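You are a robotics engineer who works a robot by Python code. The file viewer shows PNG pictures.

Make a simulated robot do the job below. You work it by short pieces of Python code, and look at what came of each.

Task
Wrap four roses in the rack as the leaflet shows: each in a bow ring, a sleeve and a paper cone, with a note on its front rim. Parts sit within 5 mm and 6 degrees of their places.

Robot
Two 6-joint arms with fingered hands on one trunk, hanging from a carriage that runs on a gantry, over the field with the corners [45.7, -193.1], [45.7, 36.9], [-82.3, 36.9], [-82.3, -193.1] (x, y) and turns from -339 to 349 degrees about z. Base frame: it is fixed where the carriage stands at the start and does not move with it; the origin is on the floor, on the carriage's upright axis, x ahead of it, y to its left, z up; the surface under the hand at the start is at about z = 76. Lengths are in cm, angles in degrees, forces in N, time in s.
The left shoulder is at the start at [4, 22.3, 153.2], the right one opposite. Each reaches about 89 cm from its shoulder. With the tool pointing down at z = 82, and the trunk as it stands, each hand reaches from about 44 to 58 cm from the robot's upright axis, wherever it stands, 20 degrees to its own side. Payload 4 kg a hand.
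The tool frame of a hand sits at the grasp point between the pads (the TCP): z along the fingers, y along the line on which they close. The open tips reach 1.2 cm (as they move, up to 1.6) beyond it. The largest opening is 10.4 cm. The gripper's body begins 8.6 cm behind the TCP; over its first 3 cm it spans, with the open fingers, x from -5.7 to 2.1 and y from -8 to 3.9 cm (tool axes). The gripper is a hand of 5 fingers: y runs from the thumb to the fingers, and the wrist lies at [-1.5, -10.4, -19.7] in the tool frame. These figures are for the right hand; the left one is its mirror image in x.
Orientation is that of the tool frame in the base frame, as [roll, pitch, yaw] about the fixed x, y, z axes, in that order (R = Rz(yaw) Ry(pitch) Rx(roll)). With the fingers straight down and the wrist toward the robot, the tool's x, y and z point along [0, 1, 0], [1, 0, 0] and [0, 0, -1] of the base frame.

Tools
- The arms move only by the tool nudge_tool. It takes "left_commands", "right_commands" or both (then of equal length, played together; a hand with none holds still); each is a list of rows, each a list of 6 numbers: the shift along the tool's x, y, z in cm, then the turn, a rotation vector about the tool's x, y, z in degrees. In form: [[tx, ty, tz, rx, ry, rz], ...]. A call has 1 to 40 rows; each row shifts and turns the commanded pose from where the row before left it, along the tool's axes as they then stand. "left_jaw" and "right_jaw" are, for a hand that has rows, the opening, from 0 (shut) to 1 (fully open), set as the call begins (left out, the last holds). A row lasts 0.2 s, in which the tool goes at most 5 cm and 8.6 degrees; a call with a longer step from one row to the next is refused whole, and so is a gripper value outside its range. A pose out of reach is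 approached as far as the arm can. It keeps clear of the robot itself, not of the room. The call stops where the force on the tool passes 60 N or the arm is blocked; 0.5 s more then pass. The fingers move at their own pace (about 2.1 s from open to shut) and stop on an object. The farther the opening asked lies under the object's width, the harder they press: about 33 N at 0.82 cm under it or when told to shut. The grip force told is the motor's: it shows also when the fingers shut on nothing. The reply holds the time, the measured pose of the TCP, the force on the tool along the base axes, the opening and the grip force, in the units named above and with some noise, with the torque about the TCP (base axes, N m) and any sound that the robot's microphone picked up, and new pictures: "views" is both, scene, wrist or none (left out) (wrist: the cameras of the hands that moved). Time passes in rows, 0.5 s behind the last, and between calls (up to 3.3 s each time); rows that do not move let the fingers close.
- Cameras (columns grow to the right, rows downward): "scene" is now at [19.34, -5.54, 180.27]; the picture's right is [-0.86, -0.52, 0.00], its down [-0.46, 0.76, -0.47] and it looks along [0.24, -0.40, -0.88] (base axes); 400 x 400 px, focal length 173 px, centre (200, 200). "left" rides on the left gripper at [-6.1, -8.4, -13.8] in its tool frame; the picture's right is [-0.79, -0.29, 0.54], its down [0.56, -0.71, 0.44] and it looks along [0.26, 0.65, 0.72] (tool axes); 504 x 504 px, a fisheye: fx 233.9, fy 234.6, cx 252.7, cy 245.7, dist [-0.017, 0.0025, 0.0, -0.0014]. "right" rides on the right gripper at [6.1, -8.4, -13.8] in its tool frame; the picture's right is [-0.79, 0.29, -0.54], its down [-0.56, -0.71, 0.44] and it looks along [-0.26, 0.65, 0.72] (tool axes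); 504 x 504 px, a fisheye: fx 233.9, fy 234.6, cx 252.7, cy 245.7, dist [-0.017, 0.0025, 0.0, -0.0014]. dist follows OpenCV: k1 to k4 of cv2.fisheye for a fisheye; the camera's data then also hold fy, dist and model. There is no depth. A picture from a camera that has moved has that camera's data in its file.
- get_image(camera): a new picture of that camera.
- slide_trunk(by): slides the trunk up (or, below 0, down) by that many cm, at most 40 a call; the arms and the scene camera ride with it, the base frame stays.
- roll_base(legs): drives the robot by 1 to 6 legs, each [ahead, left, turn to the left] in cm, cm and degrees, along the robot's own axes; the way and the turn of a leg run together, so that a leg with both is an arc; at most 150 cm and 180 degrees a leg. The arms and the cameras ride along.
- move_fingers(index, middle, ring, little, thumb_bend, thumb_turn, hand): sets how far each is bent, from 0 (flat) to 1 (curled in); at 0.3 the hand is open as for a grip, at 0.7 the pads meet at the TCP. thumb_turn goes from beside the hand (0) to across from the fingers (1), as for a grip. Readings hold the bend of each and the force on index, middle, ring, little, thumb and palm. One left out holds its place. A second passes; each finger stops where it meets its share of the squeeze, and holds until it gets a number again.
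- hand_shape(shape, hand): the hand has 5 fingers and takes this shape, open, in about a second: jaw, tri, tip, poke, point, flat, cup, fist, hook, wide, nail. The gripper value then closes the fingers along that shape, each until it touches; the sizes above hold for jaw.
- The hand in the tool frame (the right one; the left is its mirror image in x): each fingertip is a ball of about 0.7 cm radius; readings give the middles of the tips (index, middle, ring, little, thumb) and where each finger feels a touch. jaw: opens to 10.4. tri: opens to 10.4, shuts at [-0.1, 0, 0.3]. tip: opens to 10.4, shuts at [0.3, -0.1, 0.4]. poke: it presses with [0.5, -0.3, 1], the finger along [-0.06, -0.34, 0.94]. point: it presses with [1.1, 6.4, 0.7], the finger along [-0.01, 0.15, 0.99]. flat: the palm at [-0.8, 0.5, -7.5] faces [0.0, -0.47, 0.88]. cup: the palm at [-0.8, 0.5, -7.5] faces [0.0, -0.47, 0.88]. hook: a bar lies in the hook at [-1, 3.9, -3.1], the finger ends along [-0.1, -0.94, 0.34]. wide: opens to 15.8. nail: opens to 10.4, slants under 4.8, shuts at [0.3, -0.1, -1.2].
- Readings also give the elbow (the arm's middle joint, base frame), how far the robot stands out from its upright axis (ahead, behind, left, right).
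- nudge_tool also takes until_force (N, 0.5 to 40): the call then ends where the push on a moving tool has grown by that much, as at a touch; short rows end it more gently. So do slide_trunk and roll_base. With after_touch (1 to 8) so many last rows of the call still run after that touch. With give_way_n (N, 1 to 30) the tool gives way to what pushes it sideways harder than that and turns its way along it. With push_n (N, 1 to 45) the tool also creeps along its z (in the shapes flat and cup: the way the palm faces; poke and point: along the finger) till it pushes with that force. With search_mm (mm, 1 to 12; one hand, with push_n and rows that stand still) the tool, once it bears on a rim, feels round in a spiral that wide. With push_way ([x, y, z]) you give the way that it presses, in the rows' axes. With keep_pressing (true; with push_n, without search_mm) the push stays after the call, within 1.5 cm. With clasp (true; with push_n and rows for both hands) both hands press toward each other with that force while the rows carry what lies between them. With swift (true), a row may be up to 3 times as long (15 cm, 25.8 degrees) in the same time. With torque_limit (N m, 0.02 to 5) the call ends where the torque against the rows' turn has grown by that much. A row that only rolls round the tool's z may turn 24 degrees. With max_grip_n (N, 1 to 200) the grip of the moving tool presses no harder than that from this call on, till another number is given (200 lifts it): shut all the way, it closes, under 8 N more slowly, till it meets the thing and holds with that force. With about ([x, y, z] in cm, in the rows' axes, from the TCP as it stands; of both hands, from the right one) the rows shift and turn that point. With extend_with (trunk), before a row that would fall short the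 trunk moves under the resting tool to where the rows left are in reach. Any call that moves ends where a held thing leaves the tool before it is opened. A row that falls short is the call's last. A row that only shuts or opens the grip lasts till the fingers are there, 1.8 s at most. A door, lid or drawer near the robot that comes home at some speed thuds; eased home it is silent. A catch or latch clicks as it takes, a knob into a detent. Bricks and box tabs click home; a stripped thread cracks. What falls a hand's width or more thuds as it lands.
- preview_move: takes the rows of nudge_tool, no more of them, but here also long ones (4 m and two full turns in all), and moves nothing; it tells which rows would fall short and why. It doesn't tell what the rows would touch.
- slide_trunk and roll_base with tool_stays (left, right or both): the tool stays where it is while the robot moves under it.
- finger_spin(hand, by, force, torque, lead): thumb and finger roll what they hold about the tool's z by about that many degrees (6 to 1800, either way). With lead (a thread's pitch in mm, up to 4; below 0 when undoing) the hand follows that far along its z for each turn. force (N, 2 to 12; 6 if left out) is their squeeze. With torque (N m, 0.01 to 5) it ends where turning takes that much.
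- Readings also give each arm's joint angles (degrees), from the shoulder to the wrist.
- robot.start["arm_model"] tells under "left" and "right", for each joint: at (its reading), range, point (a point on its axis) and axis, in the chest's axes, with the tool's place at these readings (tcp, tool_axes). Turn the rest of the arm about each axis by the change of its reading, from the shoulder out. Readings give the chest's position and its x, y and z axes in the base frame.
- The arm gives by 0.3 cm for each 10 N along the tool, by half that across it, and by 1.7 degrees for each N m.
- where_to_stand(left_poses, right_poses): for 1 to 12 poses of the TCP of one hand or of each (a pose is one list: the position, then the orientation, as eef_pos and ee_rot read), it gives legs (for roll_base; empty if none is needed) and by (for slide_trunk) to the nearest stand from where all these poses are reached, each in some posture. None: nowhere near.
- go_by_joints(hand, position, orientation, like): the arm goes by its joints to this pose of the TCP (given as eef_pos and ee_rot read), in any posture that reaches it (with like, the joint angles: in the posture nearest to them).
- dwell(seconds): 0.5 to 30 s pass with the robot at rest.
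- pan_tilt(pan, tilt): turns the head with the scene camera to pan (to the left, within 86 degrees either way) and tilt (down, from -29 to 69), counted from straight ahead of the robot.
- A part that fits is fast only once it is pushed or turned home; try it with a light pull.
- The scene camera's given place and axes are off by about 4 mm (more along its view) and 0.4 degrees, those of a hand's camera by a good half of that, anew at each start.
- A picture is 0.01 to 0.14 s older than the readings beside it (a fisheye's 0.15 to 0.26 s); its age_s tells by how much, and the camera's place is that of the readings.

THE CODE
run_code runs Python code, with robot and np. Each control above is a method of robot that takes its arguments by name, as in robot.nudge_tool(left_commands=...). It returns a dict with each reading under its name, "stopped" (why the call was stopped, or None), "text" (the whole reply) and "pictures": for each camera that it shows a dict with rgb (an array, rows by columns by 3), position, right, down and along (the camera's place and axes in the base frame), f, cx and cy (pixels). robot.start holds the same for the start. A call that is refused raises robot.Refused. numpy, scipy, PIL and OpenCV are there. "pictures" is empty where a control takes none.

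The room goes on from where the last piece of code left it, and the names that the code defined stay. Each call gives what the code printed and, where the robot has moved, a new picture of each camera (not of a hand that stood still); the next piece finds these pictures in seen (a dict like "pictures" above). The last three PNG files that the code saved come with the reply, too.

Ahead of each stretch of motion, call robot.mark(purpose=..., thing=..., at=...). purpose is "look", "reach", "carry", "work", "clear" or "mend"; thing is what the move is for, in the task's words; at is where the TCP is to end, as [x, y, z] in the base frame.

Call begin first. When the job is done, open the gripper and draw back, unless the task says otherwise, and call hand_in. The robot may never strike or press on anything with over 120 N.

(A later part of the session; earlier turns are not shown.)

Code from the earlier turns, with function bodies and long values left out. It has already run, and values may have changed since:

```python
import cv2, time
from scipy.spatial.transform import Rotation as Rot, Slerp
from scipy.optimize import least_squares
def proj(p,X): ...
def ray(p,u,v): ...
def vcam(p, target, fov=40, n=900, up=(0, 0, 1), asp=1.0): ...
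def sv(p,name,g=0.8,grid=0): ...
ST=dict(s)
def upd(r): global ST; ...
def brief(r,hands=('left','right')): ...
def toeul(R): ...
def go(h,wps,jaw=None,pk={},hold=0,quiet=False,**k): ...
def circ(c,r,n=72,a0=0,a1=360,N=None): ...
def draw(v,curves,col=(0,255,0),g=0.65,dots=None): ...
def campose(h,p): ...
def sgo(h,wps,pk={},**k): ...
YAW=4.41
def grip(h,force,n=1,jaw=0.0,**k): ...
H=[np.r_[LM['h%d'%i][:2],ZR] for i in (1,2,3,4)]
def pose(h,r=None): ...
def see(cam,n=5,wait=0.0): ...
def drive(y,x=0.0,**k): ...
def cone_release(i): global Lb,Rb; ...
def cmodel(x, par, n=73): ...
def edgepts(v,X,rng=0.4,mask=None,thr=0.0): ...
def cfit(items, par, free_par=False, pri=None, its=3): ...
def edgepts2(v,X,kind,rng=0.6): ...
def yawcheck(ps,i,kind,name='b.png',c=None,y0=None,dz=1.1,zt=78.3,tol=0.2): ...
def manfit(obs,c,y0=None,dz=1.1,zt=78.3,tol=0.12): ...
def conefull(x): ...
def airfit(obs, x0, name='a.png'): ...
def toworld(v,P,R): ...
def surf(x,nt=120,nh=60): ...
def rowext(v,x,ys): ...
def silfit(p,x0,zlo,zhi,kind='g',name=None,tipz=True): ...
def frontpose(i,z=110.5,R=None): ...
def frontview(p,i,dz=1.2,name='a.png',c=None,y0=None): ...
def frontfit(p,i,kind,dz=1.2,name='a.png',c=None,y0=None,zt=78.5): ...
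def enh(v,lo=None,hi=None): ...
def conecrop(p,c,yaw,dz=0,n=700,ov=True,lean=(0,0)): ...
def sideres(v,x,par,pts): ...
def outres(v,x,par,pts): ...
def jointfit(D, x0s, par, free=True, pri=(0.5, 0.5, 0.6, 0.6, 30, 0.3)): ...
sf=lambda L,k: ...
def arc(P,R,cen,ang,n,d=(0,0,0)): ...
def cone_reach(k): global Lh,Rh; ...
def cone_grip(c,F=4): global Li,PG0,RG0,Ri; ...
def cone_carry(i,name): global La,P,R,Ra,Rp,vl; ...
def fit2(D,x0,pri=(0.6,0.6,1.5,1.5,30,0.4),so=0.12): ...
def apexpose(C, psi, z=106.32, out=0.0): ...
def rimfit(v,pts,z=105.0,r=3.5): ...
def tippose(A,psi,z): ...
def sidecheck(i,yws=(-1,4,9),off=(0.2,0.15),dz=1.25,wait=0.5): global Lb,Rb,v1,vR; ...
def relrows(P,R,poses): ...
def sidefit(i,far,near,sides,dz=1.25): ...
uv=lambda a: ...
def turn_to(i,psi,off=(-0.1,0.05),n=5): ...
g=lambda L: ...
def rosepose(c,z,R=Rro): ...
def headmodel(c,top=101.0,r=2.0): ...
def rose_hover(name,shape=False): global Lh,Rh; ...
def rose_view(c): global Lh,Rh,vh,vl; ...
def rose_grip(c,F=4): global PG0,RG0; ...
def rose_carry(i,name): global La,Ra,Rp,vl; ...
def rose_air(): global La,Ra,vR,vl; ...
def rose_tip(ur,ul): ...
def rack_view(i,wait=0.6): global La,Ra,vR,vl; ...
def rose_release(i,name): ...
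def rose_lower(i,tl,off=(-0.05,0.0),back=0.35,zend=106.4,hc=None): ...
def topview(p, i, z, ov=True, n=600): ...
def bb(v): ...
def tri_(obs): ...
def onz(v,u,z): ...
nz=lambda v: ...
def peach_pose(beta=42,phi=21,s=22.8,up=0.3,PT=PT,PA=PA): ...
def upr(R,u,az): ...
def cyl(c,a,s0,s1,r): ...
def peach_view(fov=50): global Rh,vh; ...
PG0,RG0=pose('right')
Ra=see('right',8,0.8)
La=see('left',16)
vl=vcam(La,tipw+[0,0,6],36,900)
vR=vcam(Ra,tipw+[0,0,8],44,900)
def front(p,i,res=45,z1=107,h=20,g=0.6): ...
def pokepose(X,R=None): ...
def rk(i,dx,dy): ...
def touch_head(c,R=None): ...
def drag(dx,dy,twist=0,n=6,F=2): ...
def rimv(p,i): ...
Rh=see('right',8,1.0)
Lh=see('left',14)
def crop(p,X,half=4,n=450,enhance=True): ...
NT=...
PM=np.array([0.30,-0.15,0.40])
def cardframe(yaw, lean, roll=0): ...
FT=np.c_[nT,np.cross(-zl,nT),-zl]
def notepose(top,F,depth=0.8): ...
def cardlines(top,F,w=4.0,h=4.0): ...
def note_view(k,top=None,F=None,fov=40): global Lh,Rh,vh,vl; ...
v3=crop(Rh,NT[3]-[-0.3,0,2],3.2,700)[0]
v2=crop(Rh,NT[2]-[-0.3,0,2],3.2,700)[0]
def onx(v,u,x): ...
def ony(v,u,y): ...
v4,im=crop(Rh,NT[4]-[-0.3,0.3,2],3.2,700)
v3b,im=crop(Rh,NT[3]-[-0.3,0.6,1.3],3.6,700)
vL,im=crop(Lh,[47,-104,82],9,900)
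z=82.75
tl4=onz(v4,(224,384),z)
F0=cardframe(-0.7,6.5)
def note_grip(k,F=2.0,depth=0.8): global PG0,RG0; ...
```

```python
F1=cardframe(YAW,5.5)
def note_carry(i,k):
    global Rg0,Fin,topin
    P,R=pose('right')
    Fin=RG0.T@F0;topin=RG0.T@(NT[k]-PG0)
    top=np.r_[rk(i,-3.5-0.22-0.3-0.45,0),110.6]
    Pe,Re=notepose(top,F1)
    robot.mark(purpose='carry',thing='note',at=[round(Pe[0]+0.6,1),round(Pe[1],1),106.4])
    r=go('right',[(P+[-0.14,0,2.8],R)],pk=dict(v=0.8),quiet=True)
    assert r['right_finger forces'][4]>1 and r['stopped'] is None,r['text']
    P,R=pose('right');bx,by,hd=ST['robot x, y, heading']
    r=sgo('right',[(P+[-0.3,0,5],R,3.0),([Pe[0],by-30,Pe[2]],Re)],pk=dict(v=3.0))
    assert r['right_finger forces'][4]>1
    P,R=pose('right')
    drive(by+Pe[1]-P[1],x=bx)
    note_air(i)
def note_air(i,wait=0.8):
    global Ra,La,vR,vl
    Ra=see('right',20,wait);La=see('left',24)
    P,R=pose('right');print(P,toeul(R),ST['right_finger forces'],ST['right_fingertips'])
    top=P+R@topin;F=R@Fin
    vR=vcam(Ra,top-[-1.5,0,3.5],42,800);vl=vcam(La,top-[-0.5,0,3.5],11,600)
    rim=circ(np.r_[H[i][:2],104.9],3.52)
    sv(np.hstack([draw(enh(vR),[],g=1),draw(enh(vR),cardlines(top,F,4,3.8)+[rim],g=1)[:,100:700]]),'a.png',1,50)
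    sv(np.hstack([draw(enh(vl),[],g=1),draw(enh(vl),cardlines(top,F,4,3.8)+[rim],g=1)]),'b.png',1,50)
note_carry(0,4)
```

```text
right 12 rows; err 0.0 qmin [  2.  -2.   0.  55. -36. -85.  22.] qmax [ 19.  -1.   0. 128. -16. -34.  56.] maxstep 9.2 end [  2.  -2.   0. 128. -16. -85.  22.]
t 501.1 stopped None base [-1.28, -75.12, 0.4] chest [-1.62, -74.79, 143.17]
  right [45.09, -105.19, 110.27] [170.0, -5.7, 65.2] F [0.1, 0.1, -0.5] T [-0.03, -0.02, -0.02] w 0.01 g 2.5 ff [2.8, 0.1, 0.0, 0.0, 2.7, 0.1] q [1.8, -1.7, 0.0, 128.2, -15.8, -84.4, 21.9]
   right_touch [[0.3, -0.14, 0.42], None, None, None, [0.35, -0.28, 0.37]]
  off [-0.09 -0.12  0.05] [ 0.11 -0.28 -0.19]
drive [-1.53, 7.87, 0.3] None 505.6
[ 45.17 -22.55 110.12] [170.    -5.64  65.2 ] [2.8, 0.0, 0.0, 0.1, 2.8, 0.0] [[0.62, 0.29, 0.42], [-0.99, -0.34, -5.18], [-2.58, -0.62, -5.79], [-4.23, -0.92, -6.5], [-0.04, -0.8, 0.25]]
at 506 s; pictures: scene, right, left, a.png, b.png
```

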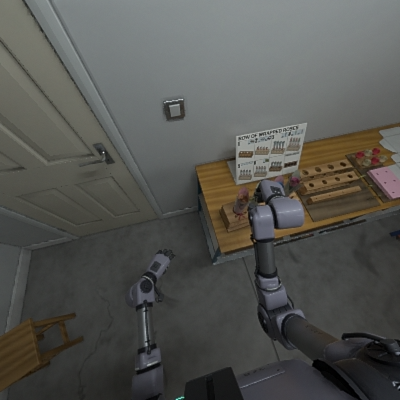

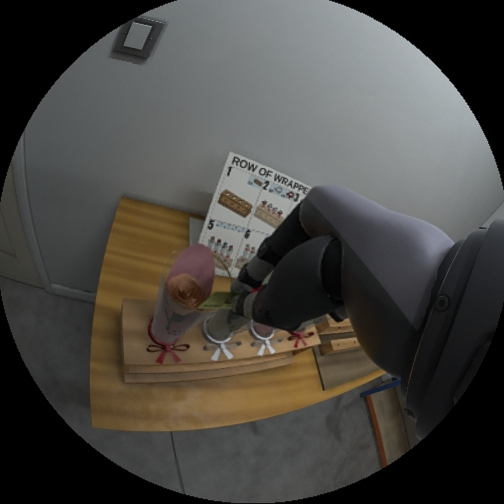

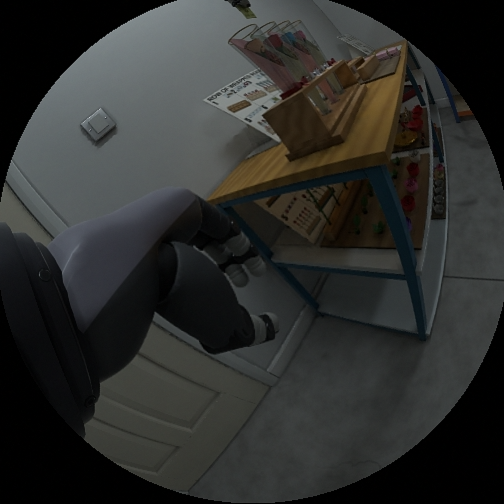

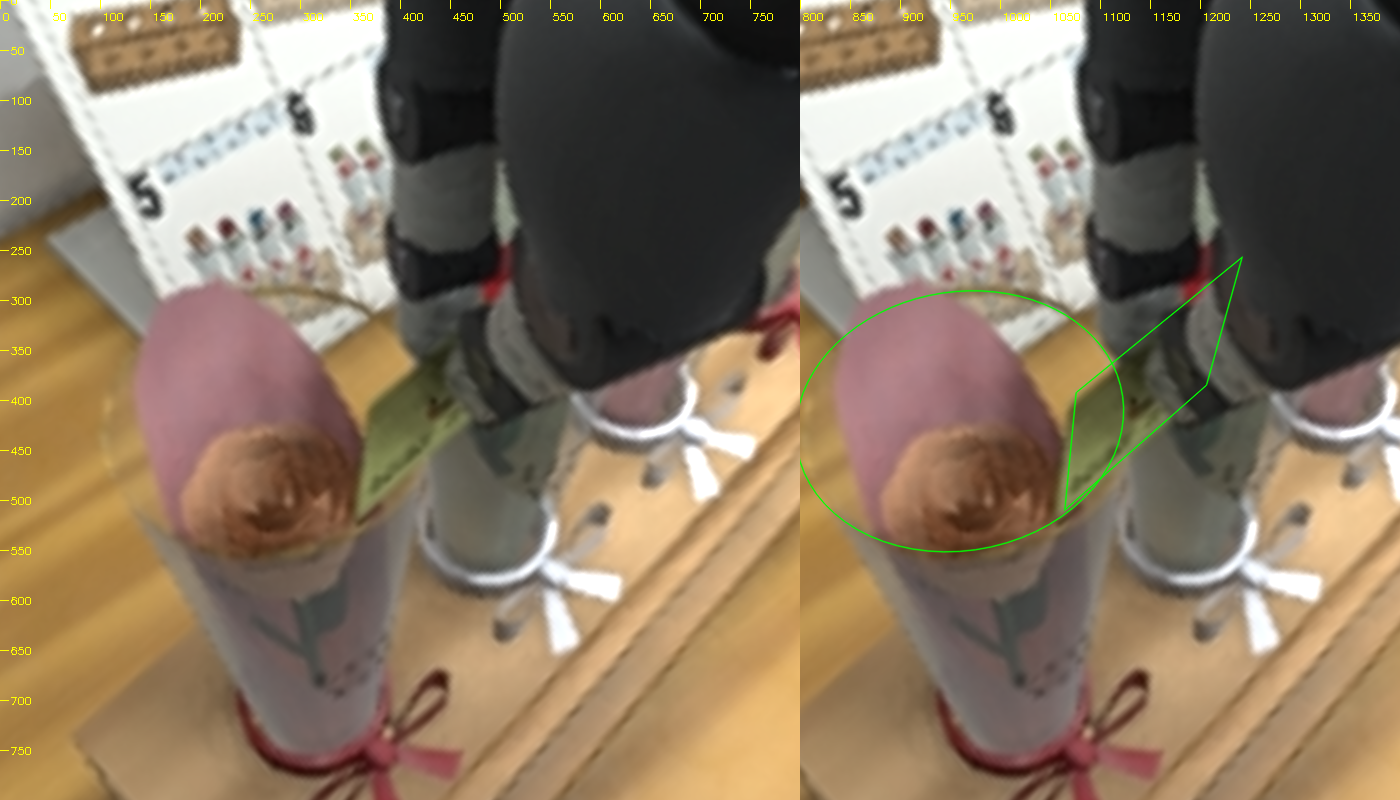

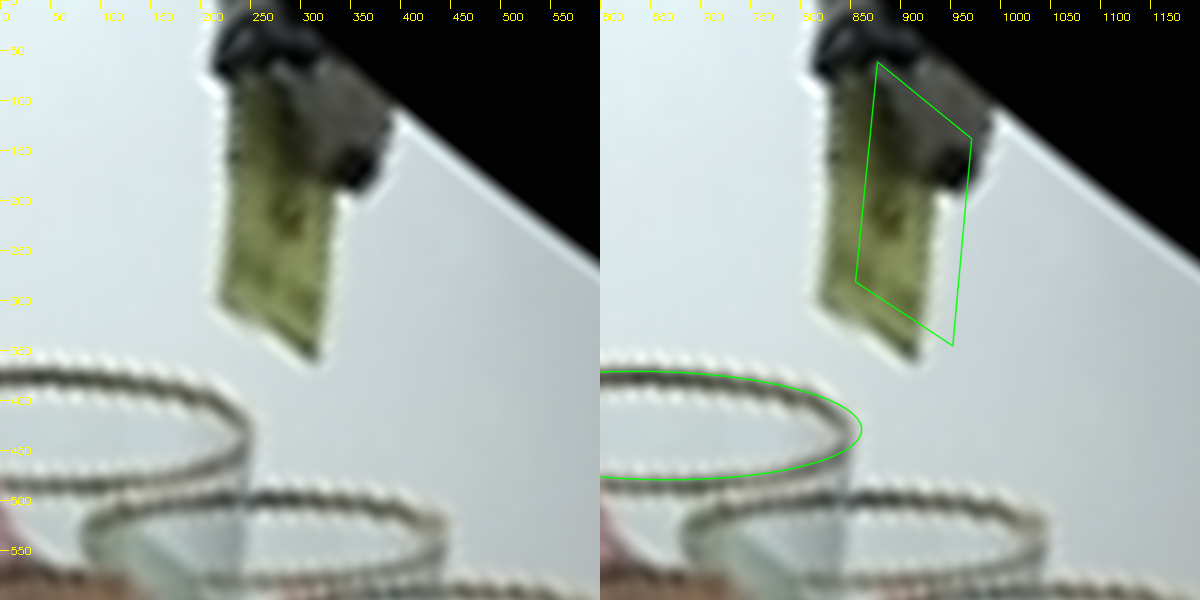

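```python
def ridge(v,curve,half=9,dark=True,chan=None):
    # refine a thin line (the gilt rim) along the normals of a projected curve
    a=v['rgb'].astype(np.float32);g=(a[...,0]+a[...,1]-2*a[...,2])/(a.sum(2)+30) if chan is None else chan
    g=cv2.GaussianBlur(g.astype(np.float32),(0,0),1.5);m=proj(v,curve);t=np.gradient(m,axis=0);nn=np.c_[t[:,1],-t[:,0]];nn/=np.linalg.norm(nn,axis=1)[:,None]
    s=np.arange(-half,half+.01,0.5);pts=(m[:,None]+s[None,:,None]*nn[:,None]).astype(np.float32)
    return cv2.remap(g,pts[...,0],pts[...,1],cv2.INTER_LINEAR),pts
pts=[(103,450),(112,400),(240,290),(280,287),(330,298),(375,325),(398,352),(403,488),(370,521),(320,548),(260,558),(200,548),(150,520),(115,480)]
for z in (104.8,105.0): print(z,rimfit(vR,pts,z))
P,R=campose('right',Ra['raw']);print(P,pose('right')[0])
def cardfit(v,P,R,TL,BL,tope,bote,h=3.9,w=3.95):
    W=P+R@np.array([0.3,-0.24,0.37]);F_=R@Fin;t_=P+R@topin
    def un(z): return t_+z[:3],Rot.from_rotvec(np.radians(z[3:])).as_matrix()@F_
    def f(z):
        t,F=un(z);c=proj(v,cardlines(t,F,w,h)[0]);o=list((c[0]-TL)/2)+list((c[3]-BL)/2)
        for a,b,L in ((c[0],c[1],tope),(c[3],c[2],bote)):
            n_=np.array([b[1]-a[1],a[0]-b[0]]);n_/=np.linalg.norm(n_);o+=[(np.array(q)-a)@n_/1.5 for q in L]
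        return np.r_[o,(W-t)@F[:,0]/0.07,z[:3]/[0.3,0.4,0.15],z[3:]/[2,2,2]]
    o=least_squares(f,np.zeros(6));t,F=un(o.x);print('card shift',o.x,'res',np.abs(o.fun).max().round(1),'top',t,'bottom',t-h*F[:,2],'yaw,lean,roll',np.degrees([np.arctan2(F[1,0],F[0,0]),np.arcsin(F[2,0]),np.arcsin(F[2,1])]))
    return t,F
t,F=cardfit(vR,P,R,(369,409),(356,524),[(410,375),(445,347)],[(410,478),(465,428)])
im=draw(enh(vR),cardlines(t,F,3.95,3.9)+[circ(np.r_[rimfit(vR,pts,104.9)[0][:2],104.9],3.52)],g=1)
sv(cv2.resize(im[250:600,80:560],None,fx=2.5,fy=2.5,interpolation=cv2.INTER_CUBIC),'a.png',1,0)
```

```text
104.8 (array([ 49.46, -20.99,   3.55]), np.float64(0.11731646967005112))
105.0 (array([ 49.33, -20.91,   3.51]), np.float64(0.11599915900694545))
[ 45.11 -22.46 110.07] [ 45.17 -22.55 110.12]
card shift [-0.01  0.15 -0.12  0.1  -0.64  0.05] res 0.8 top [ 44.97 -21.96 110.27] bottom [ 45.4  -21.92 106.4 ] yaw,lean,roll [4.29 6.46 0.11]
at 506 s; pictures: a.png
```

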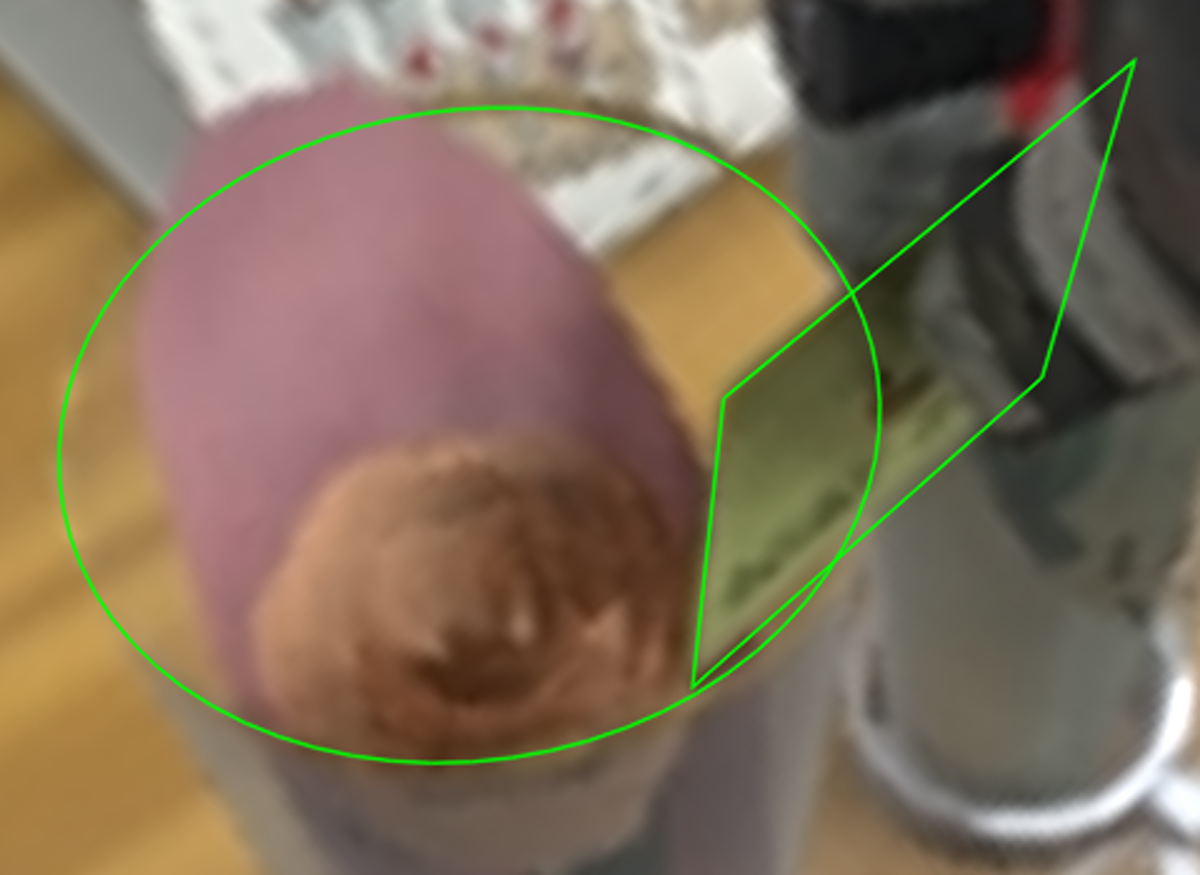

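```python
def unwrap(p,c,z,r0=2.9,r1=4.2,res=100,n=720):
    th=np.radians(np.arange(n)*360/n);rr=np.arange(r0,r1,1/res)
    X=np.stack([c[0]+rr[:,None]*np.cos(th),c[1]+rr[:,None]*np.sin(th),np.full((len(rr),n),z)],-1)
    m=proj(p,X).astype(np.float32);im=cv2.remap(np.asarray(p['rgb'],np.float32),m[...,0],m[...,1],cv2.INTER_CUBIC)
    return im
def showunwrap(p,c,z,fit=None):
    im=unwrap(p,c,z,n=1440,res=200);a=np.clip((im/255)**0.6*255*1.1,0,255)
    g=(im[...,0]+im[...,1]-2*im[...,2])/(im.sum(2)+30);g=np.clip((g-g.mean())/g.std()*55+110,0,255)
    l=im.mean(2);l=l-cv2.GaussianBlur(l,(0,0),20);l=np.clip(l*14+128,0,255)
    out=np.vstack([a,np.dstack([g]*3),np.dstack([l]*3)]).astype(np.uint8).copy()
    for k in range(3):
        for x in range(0,1440,24): cv2.line(out,(x,260*k+124),(x+3,260*k+124),(0,255,0),1)
    return out
sv(showunwrap(Ra,[49.35,-20.95],104.9),'a.png',1,120)
```

```text
at 506 s; pictures: a.png
```

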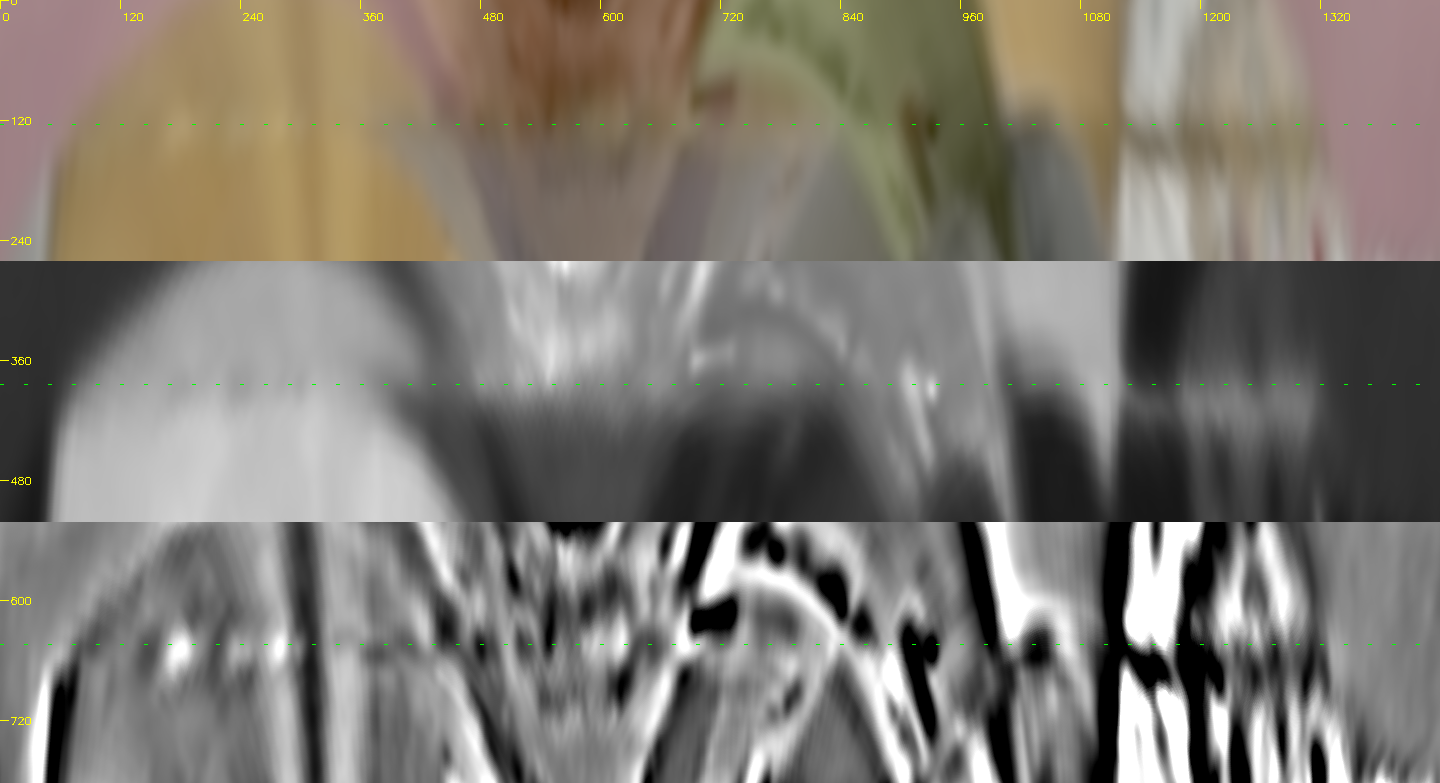

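```python
def nmove(dn,ds,dz,n=3,rot=None,**k):
    P,R=pose('right');d=np.r_[dn*uv(YAW)+ds*uv(YAW+90),dz];c=P+R@topin-1.9*(R@Fin)[:,2];ps=[]
    for t in ((1-np.cos(np.linspace(0,np.pi,n+1)[1:]))/2 if n>1 else [1.0]):
        M=np.eye(3) if rot is None else Rot.from_rotvec(np.radians(rot)*t).as_matrix()
        ps.append((c+d*t+M@(P-c),M@R))
    r=upd(robot.nudge_tool(right_commands=relrows(P,R,ps),**k));brief(r,('right',));return r
Pc,Rc0=campose('right',Ra['raw'])
Fin=Rc0.T@F;topin=Rc0.T@(t-Pc)
def note_look(i,rc=None):
    global Ra,La,vR,vl
    Ra=see('right',30,0.7);La=see('left',30)
    P,R=campose('right',Ra['raw']);top=P+R@topin;F=R@Fin;print('card bottom',top-3.9*F[:,2],'front of nominal rim',rk(i,-3.55,0),ST['right_finger forces'])
    rc=H[i][:2] if rc is None else rc
    X=np.r_[rk(i,-3.6,0),105.2]
    vR=vcam(Ra,X,30,700);vl=vcam(La,X+[0,0,0.8],7.5,700)
    rim=circ(np.r_[rc,104.9],3.55)
    sv(np.hstack([draw(enh(vR),[],g=1),draw(enh(vR),cardlines(top,F,3.95,3.9)+[rim],g=1)]),'a.png',1,50)
    sv(draw(enh(vl),[],g=1),'b.png',1,50)
nmove(0.42,0.68,-1.33,n=4)
note_look(0,[49.40,-21.04])
```

```text
t 506.6 stopped None base [-1.53, 7.91, 0.3] chest [-1.65, 7.84, 143.12]
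  right [45.45, -21.68, 108.84] [170.1, -5.6, 65.1] F [-0.2, -0.6, -0.3] T [0.01, 0.02, 0.0] w 0.01 g 2.1 ff [2.8, 0.0, 0.1, 0.0, 2.7, 0.0] q [1.2, -3.9, 0.0, 126.1, -17.4, -81.5, 21.4]
   right_touch [[0.31, -0.15, 0.34], None, None, None, [0.36, -0.29, 0.38]]
card bottom [ 45.59 -21.33 105.18] front of nominal rim [ 46.03 -21.14] [2.8, 0.0, 0.1, 0.0, 2.7, 0.0]
at 507 s; pictures: scene, right, a.png, b.png
```

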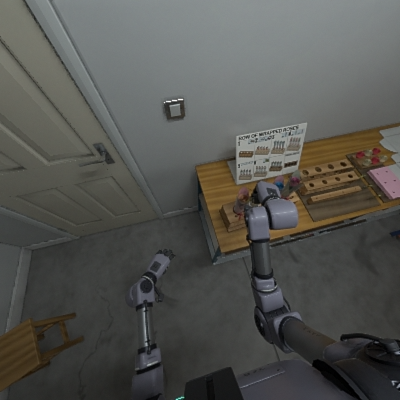

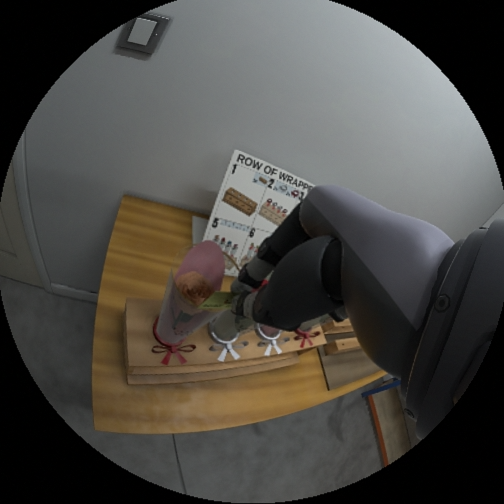

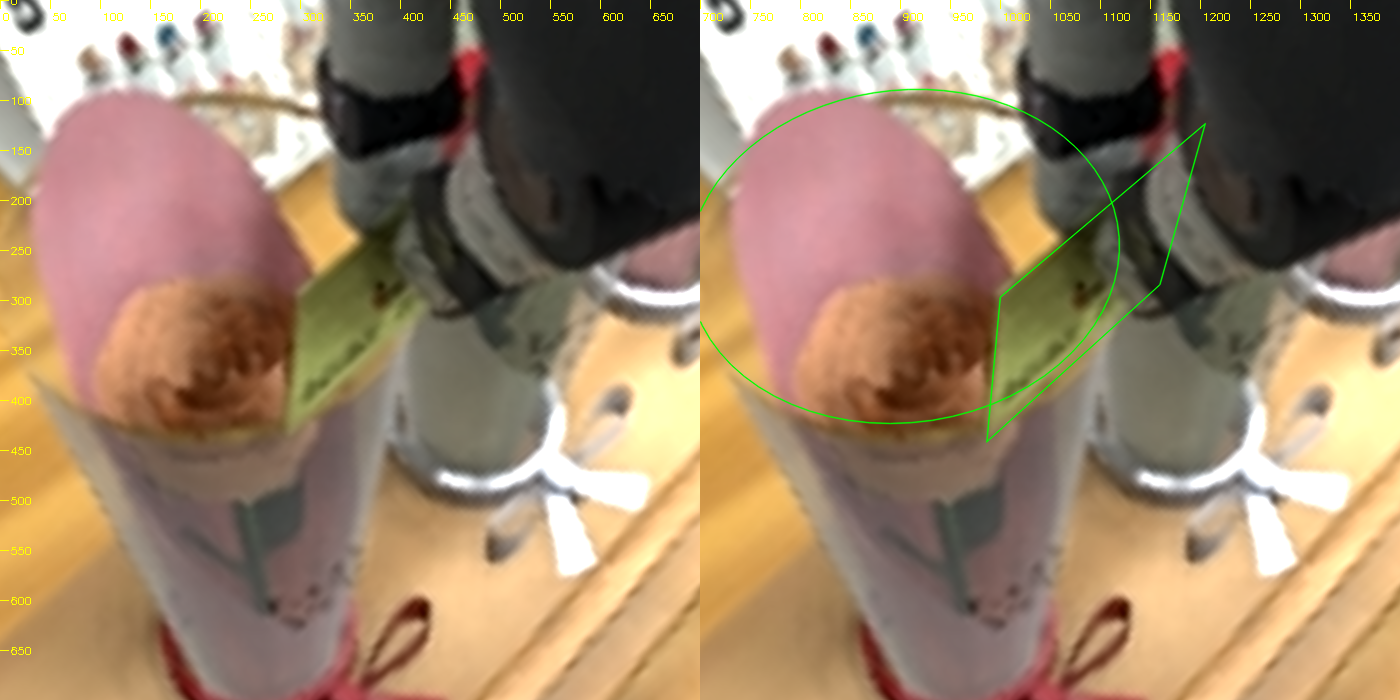

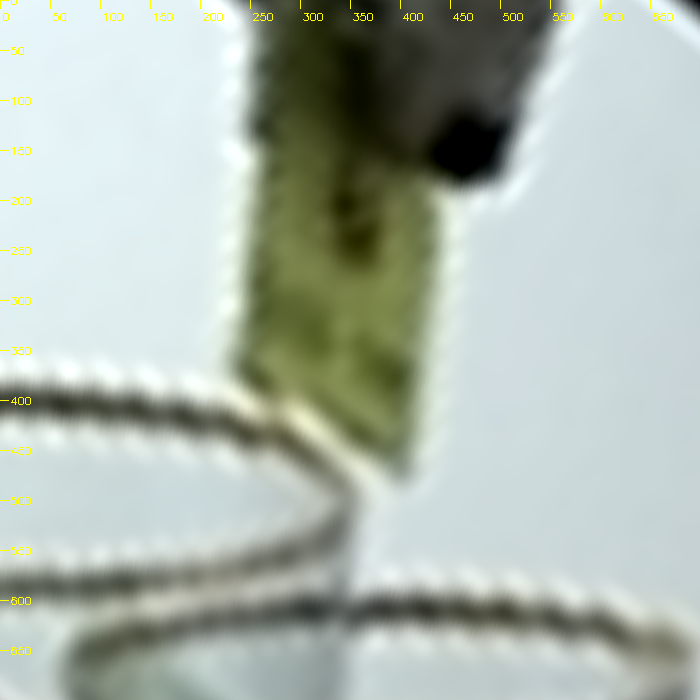

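```python
def nrows(steps,**k):
    P,R=pose('right');rw=[list(R.T@np.r_[dn*uv(YAW)+ds*uv(YAW+90),dz])+[0,0,0] for dn,ds,dz in steps]
    r=upd(robot.nudge_tool(right_commands=rw,**k));brief(r,('right',));return r
nrows([(-0.15,0,0),(0,0,-0.1),(0.01,0,-0.2),(0.02,0,-0.25),(0.02,0,-0.25)])
note_look(0,[49.40,-21.04])
```

```text
t 508.0 stopped None base [-1.53, 7.91, 0.3] chest [-1.65, 7.82, 143.12]
  right [45.37, -21.82, 108.08] [170.0, -5.6, 65.2] F [-0.1, 0.0, -0.4] T [0.01, 0.02, -0.01] w 0.01 g 2.0 ff [2.8, 0.1, 0.1, 0.0, 2.8, 0.0] q [0.2, -3.6, 0.0, 125.4, -17.2, -79.9, 22.0]
   right_touch [[0.27, -0.25, 0.35], None, None, None, [0.36, -0.38, 0.4]]
card bottom [ 45.65 -21.28 104.45] front of nominal rim [ 46.03 -21.14] [2.8, 0.1, 0.1, 0.0, 2.8, 0.0]
at 508 s; pictures: scene, right, a.png, b.png
```

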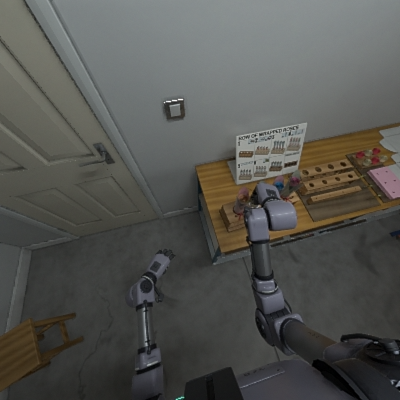

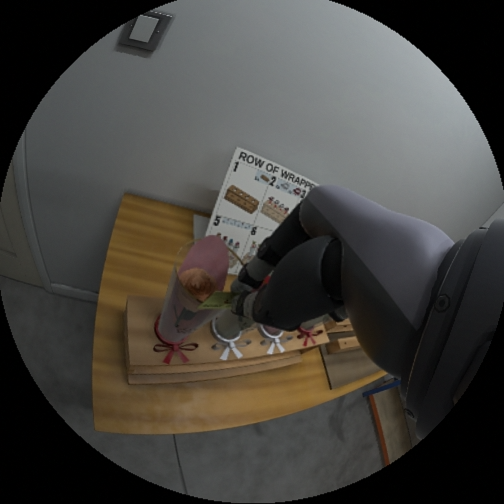

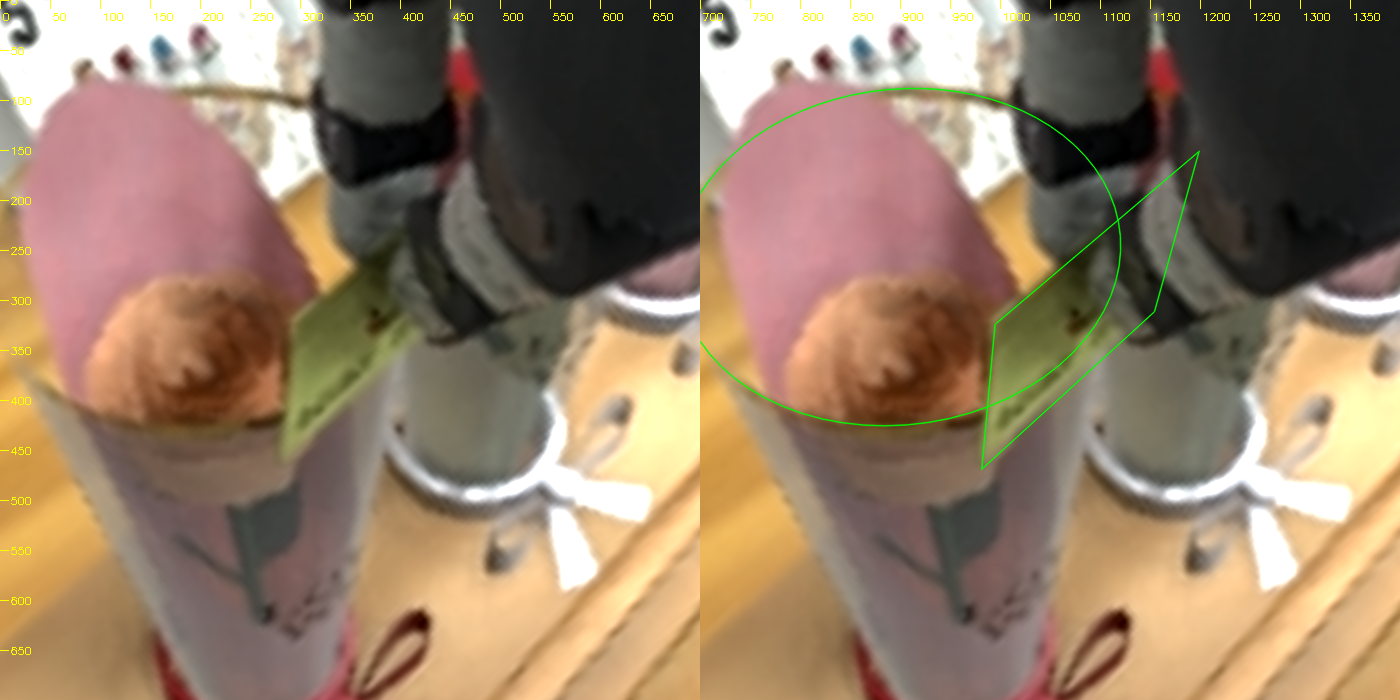

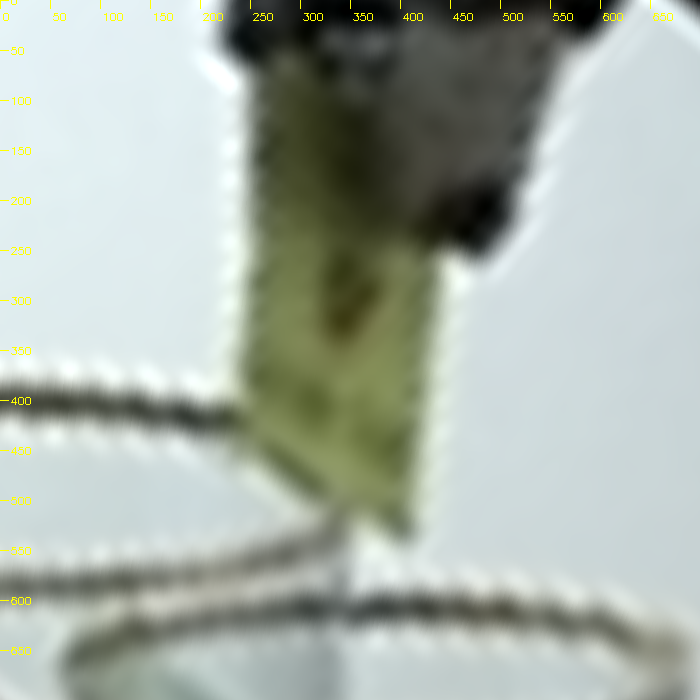

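```python
nrows([(0.01,0,-0.15),(0.03,0,-0.35),(0.03,0,-0.35),(0.02,0,-0.25)])
r=nrows([(0.008,0,-0.08)]*11,until_force=1.3)
note_look(0,[49.40,-21.04])
```

```text
t 509.0 stopped None base [-1.53, 7.91, 0.3] chest [-1.65, 7.84, 143.12]
  right [45.36, -21.54, 106.93] [170.0, -5.6, 65.2] F [0.1, 1.0, 0.5] T [-0.01, 0.01, 0.02] w 0.01 g 1.9 ff [2.9, 0.0, 0.0, 0.0, 3.0, 0.1] q [-0.8, -3.7, 0.0, 124.0, -17.4, -77.5, 22.6]
   right_touch [[0.37, -0.21, 0.4], None, None, None, [0.34, -0.3, 0.4]]
t 510.9 stopped stopped in row 7 (right hand): the force on the tool changed by as much as was asked; the commanded pose now lies on the row's line, as far along as the tool got base [-1.53, 7.91, 0.3] chest [-1.64, 7.83, 143.12]
  right [45.49, -21.7, 106.54] [170.0, -5.6, 65.2] F [0.0, -0.1, 0.8] T [0.01, -0.02, -0.01] w 0.01 g 1.9 ff [3.1, 0.1, 0.1, 0.0, 2.9, 0.1] q [-1.0, -3.6, 0.0, 123.4, -17.3, -76.8, 23.0]
   right_touch [[0.3, -0.24, 0.39], None, None, None, [0.33, -0.32, 0.33]]
card bottom [ 45.73 -21.33 102.85] front of nominal rim [ 46.03 -21.14] [3.1, 0.1, 0.1, 0.0, 2.9, 0.1]
at 511 s; pictures: scene, right, a.png, b.png
```

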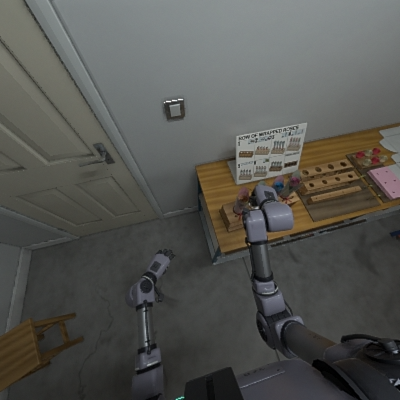

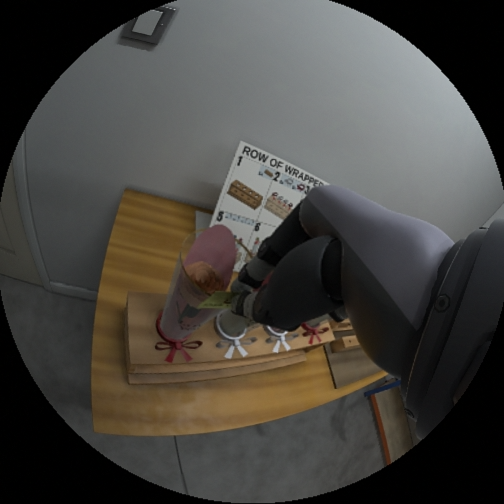

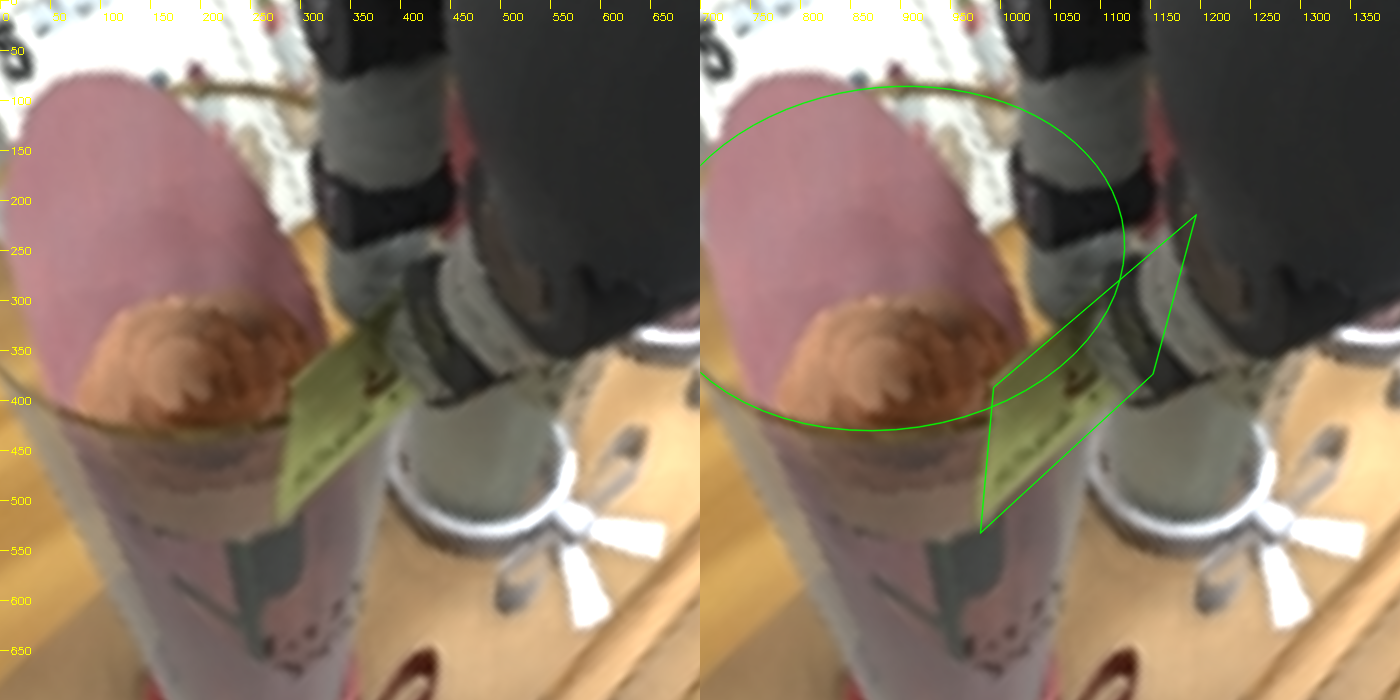

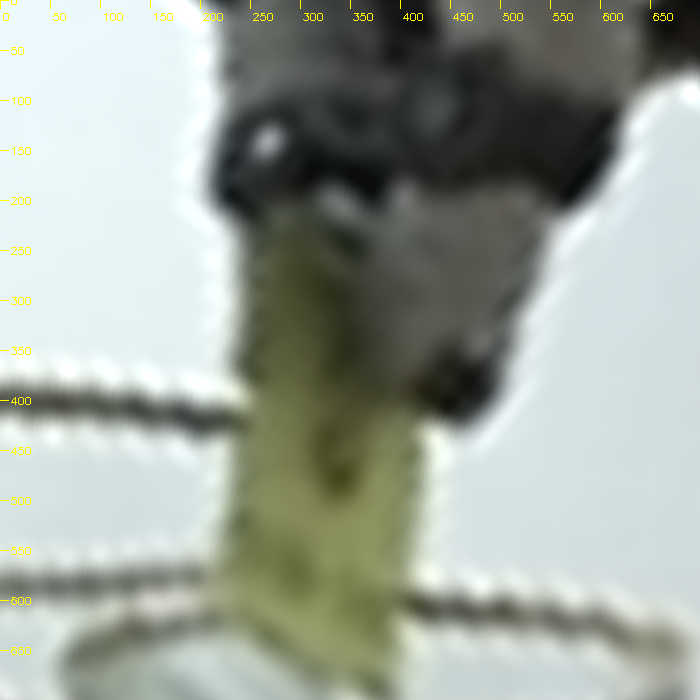

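```python
import inspect
note_look(0)
print(ST['right_width'],ST['right_fingertips'],ST['right_ft_force'],pose('right')[0], FT, PM, F1)
```

```text
card bottom [ 45.73 -21.33 102.85] front of nominal rim [ 46.03 -21.14] [3.1, 0.1, 0.1, 0.0, 2.9, 0.1]
0.01 [[0.62, 0.29, 0.42], [-0.99, -0.34, -5.18], [-2.58, -0.62, -5.79], [-4.23, -0.92, -6.5], [-0.04, -0.8, 0.25]] [0.0, -0.1, 0.8] [ 45.47 -21.79 106.53] [[ 0.49  0.87  0.05]
 [ 0.87 -0.49  0.09]
 [ 0.1   0.   -1.  ]] [ 0.3  -0.15  0.4 ] [[ 0.99 -0.08 -0.1 ]
 [ 0.08  1.   -0.01]
 [ 0.1   0.    1.  ]]
at 511 s; pictures: a.png, b.png
```

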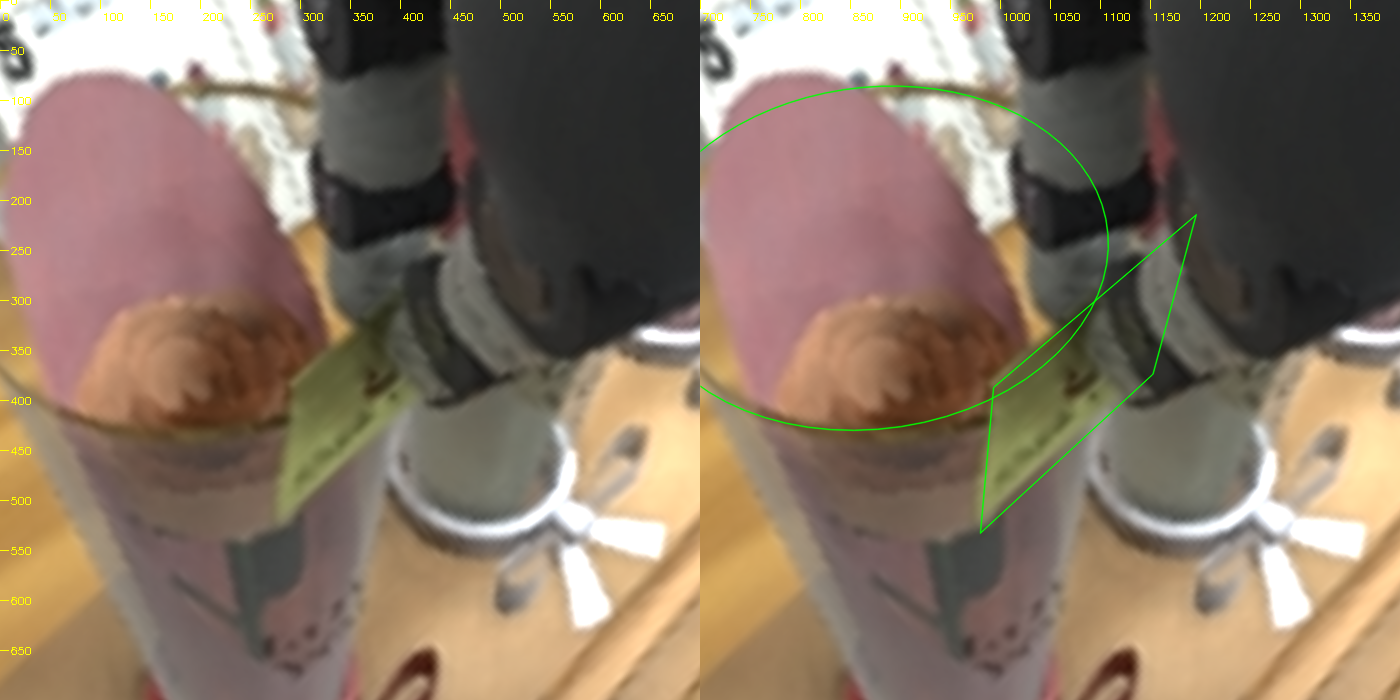

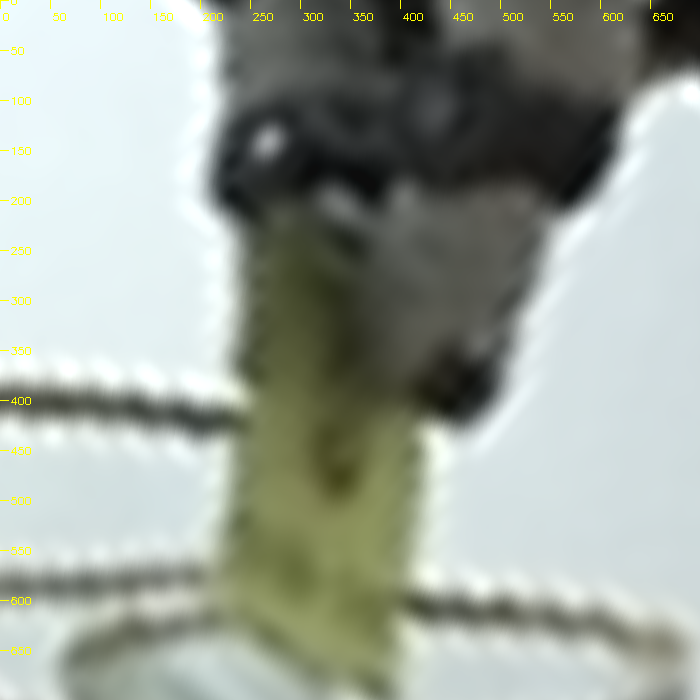

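```python
P,R=pose('right')
robot.mark(purpose='clear',thing='note',at=[round(P[0],1),round(P[1],1),111.0])
r=upd(robot.nudge_tool(right_commands=[[0]*6]*3,right_jaw=0.15,max_grip_n=200));brief(r,('right',));print(r['right_fingertips'])
note_look(0)
```

```text
t 512.7 stopped None base [-1.53, 7.91, 0.3] chest [-1.64, 7.83, 143.12]
  right [45.49, -21.7, 106.52] [170.0, -5.6, 65.2] F [0.1, 0.8, 0.6] T [0.0, -0.01, 0.03] w 1.82 g 0.0 ff [0.0, 0.1, 0.1, 0.0, 0.0, 0.1] q [-1.1, -3.6, 0.0, 123.4, -17.3, -76.7, 23.0]
   left_mean force [0.02, 0.07, -0.02]
   right_mean force [-0.01, 0.06, 0.2]
[[0.66, 1.46, 0.45], [-1.03, -0.39, -4.78], [-2.63, -0.67, -5.52], [-4.2, -0.93, -6.2], [-0.06, -1.54, 0.29]]
card bottom [ 45.73 -21.33 102.83] front of nominal rim [ 46.03 -21.14] [0.0, 0.1, 0.1, 0.0, 0.0, 0.1]
at 513 s; pictures: scene, right, a.png, b.png
```

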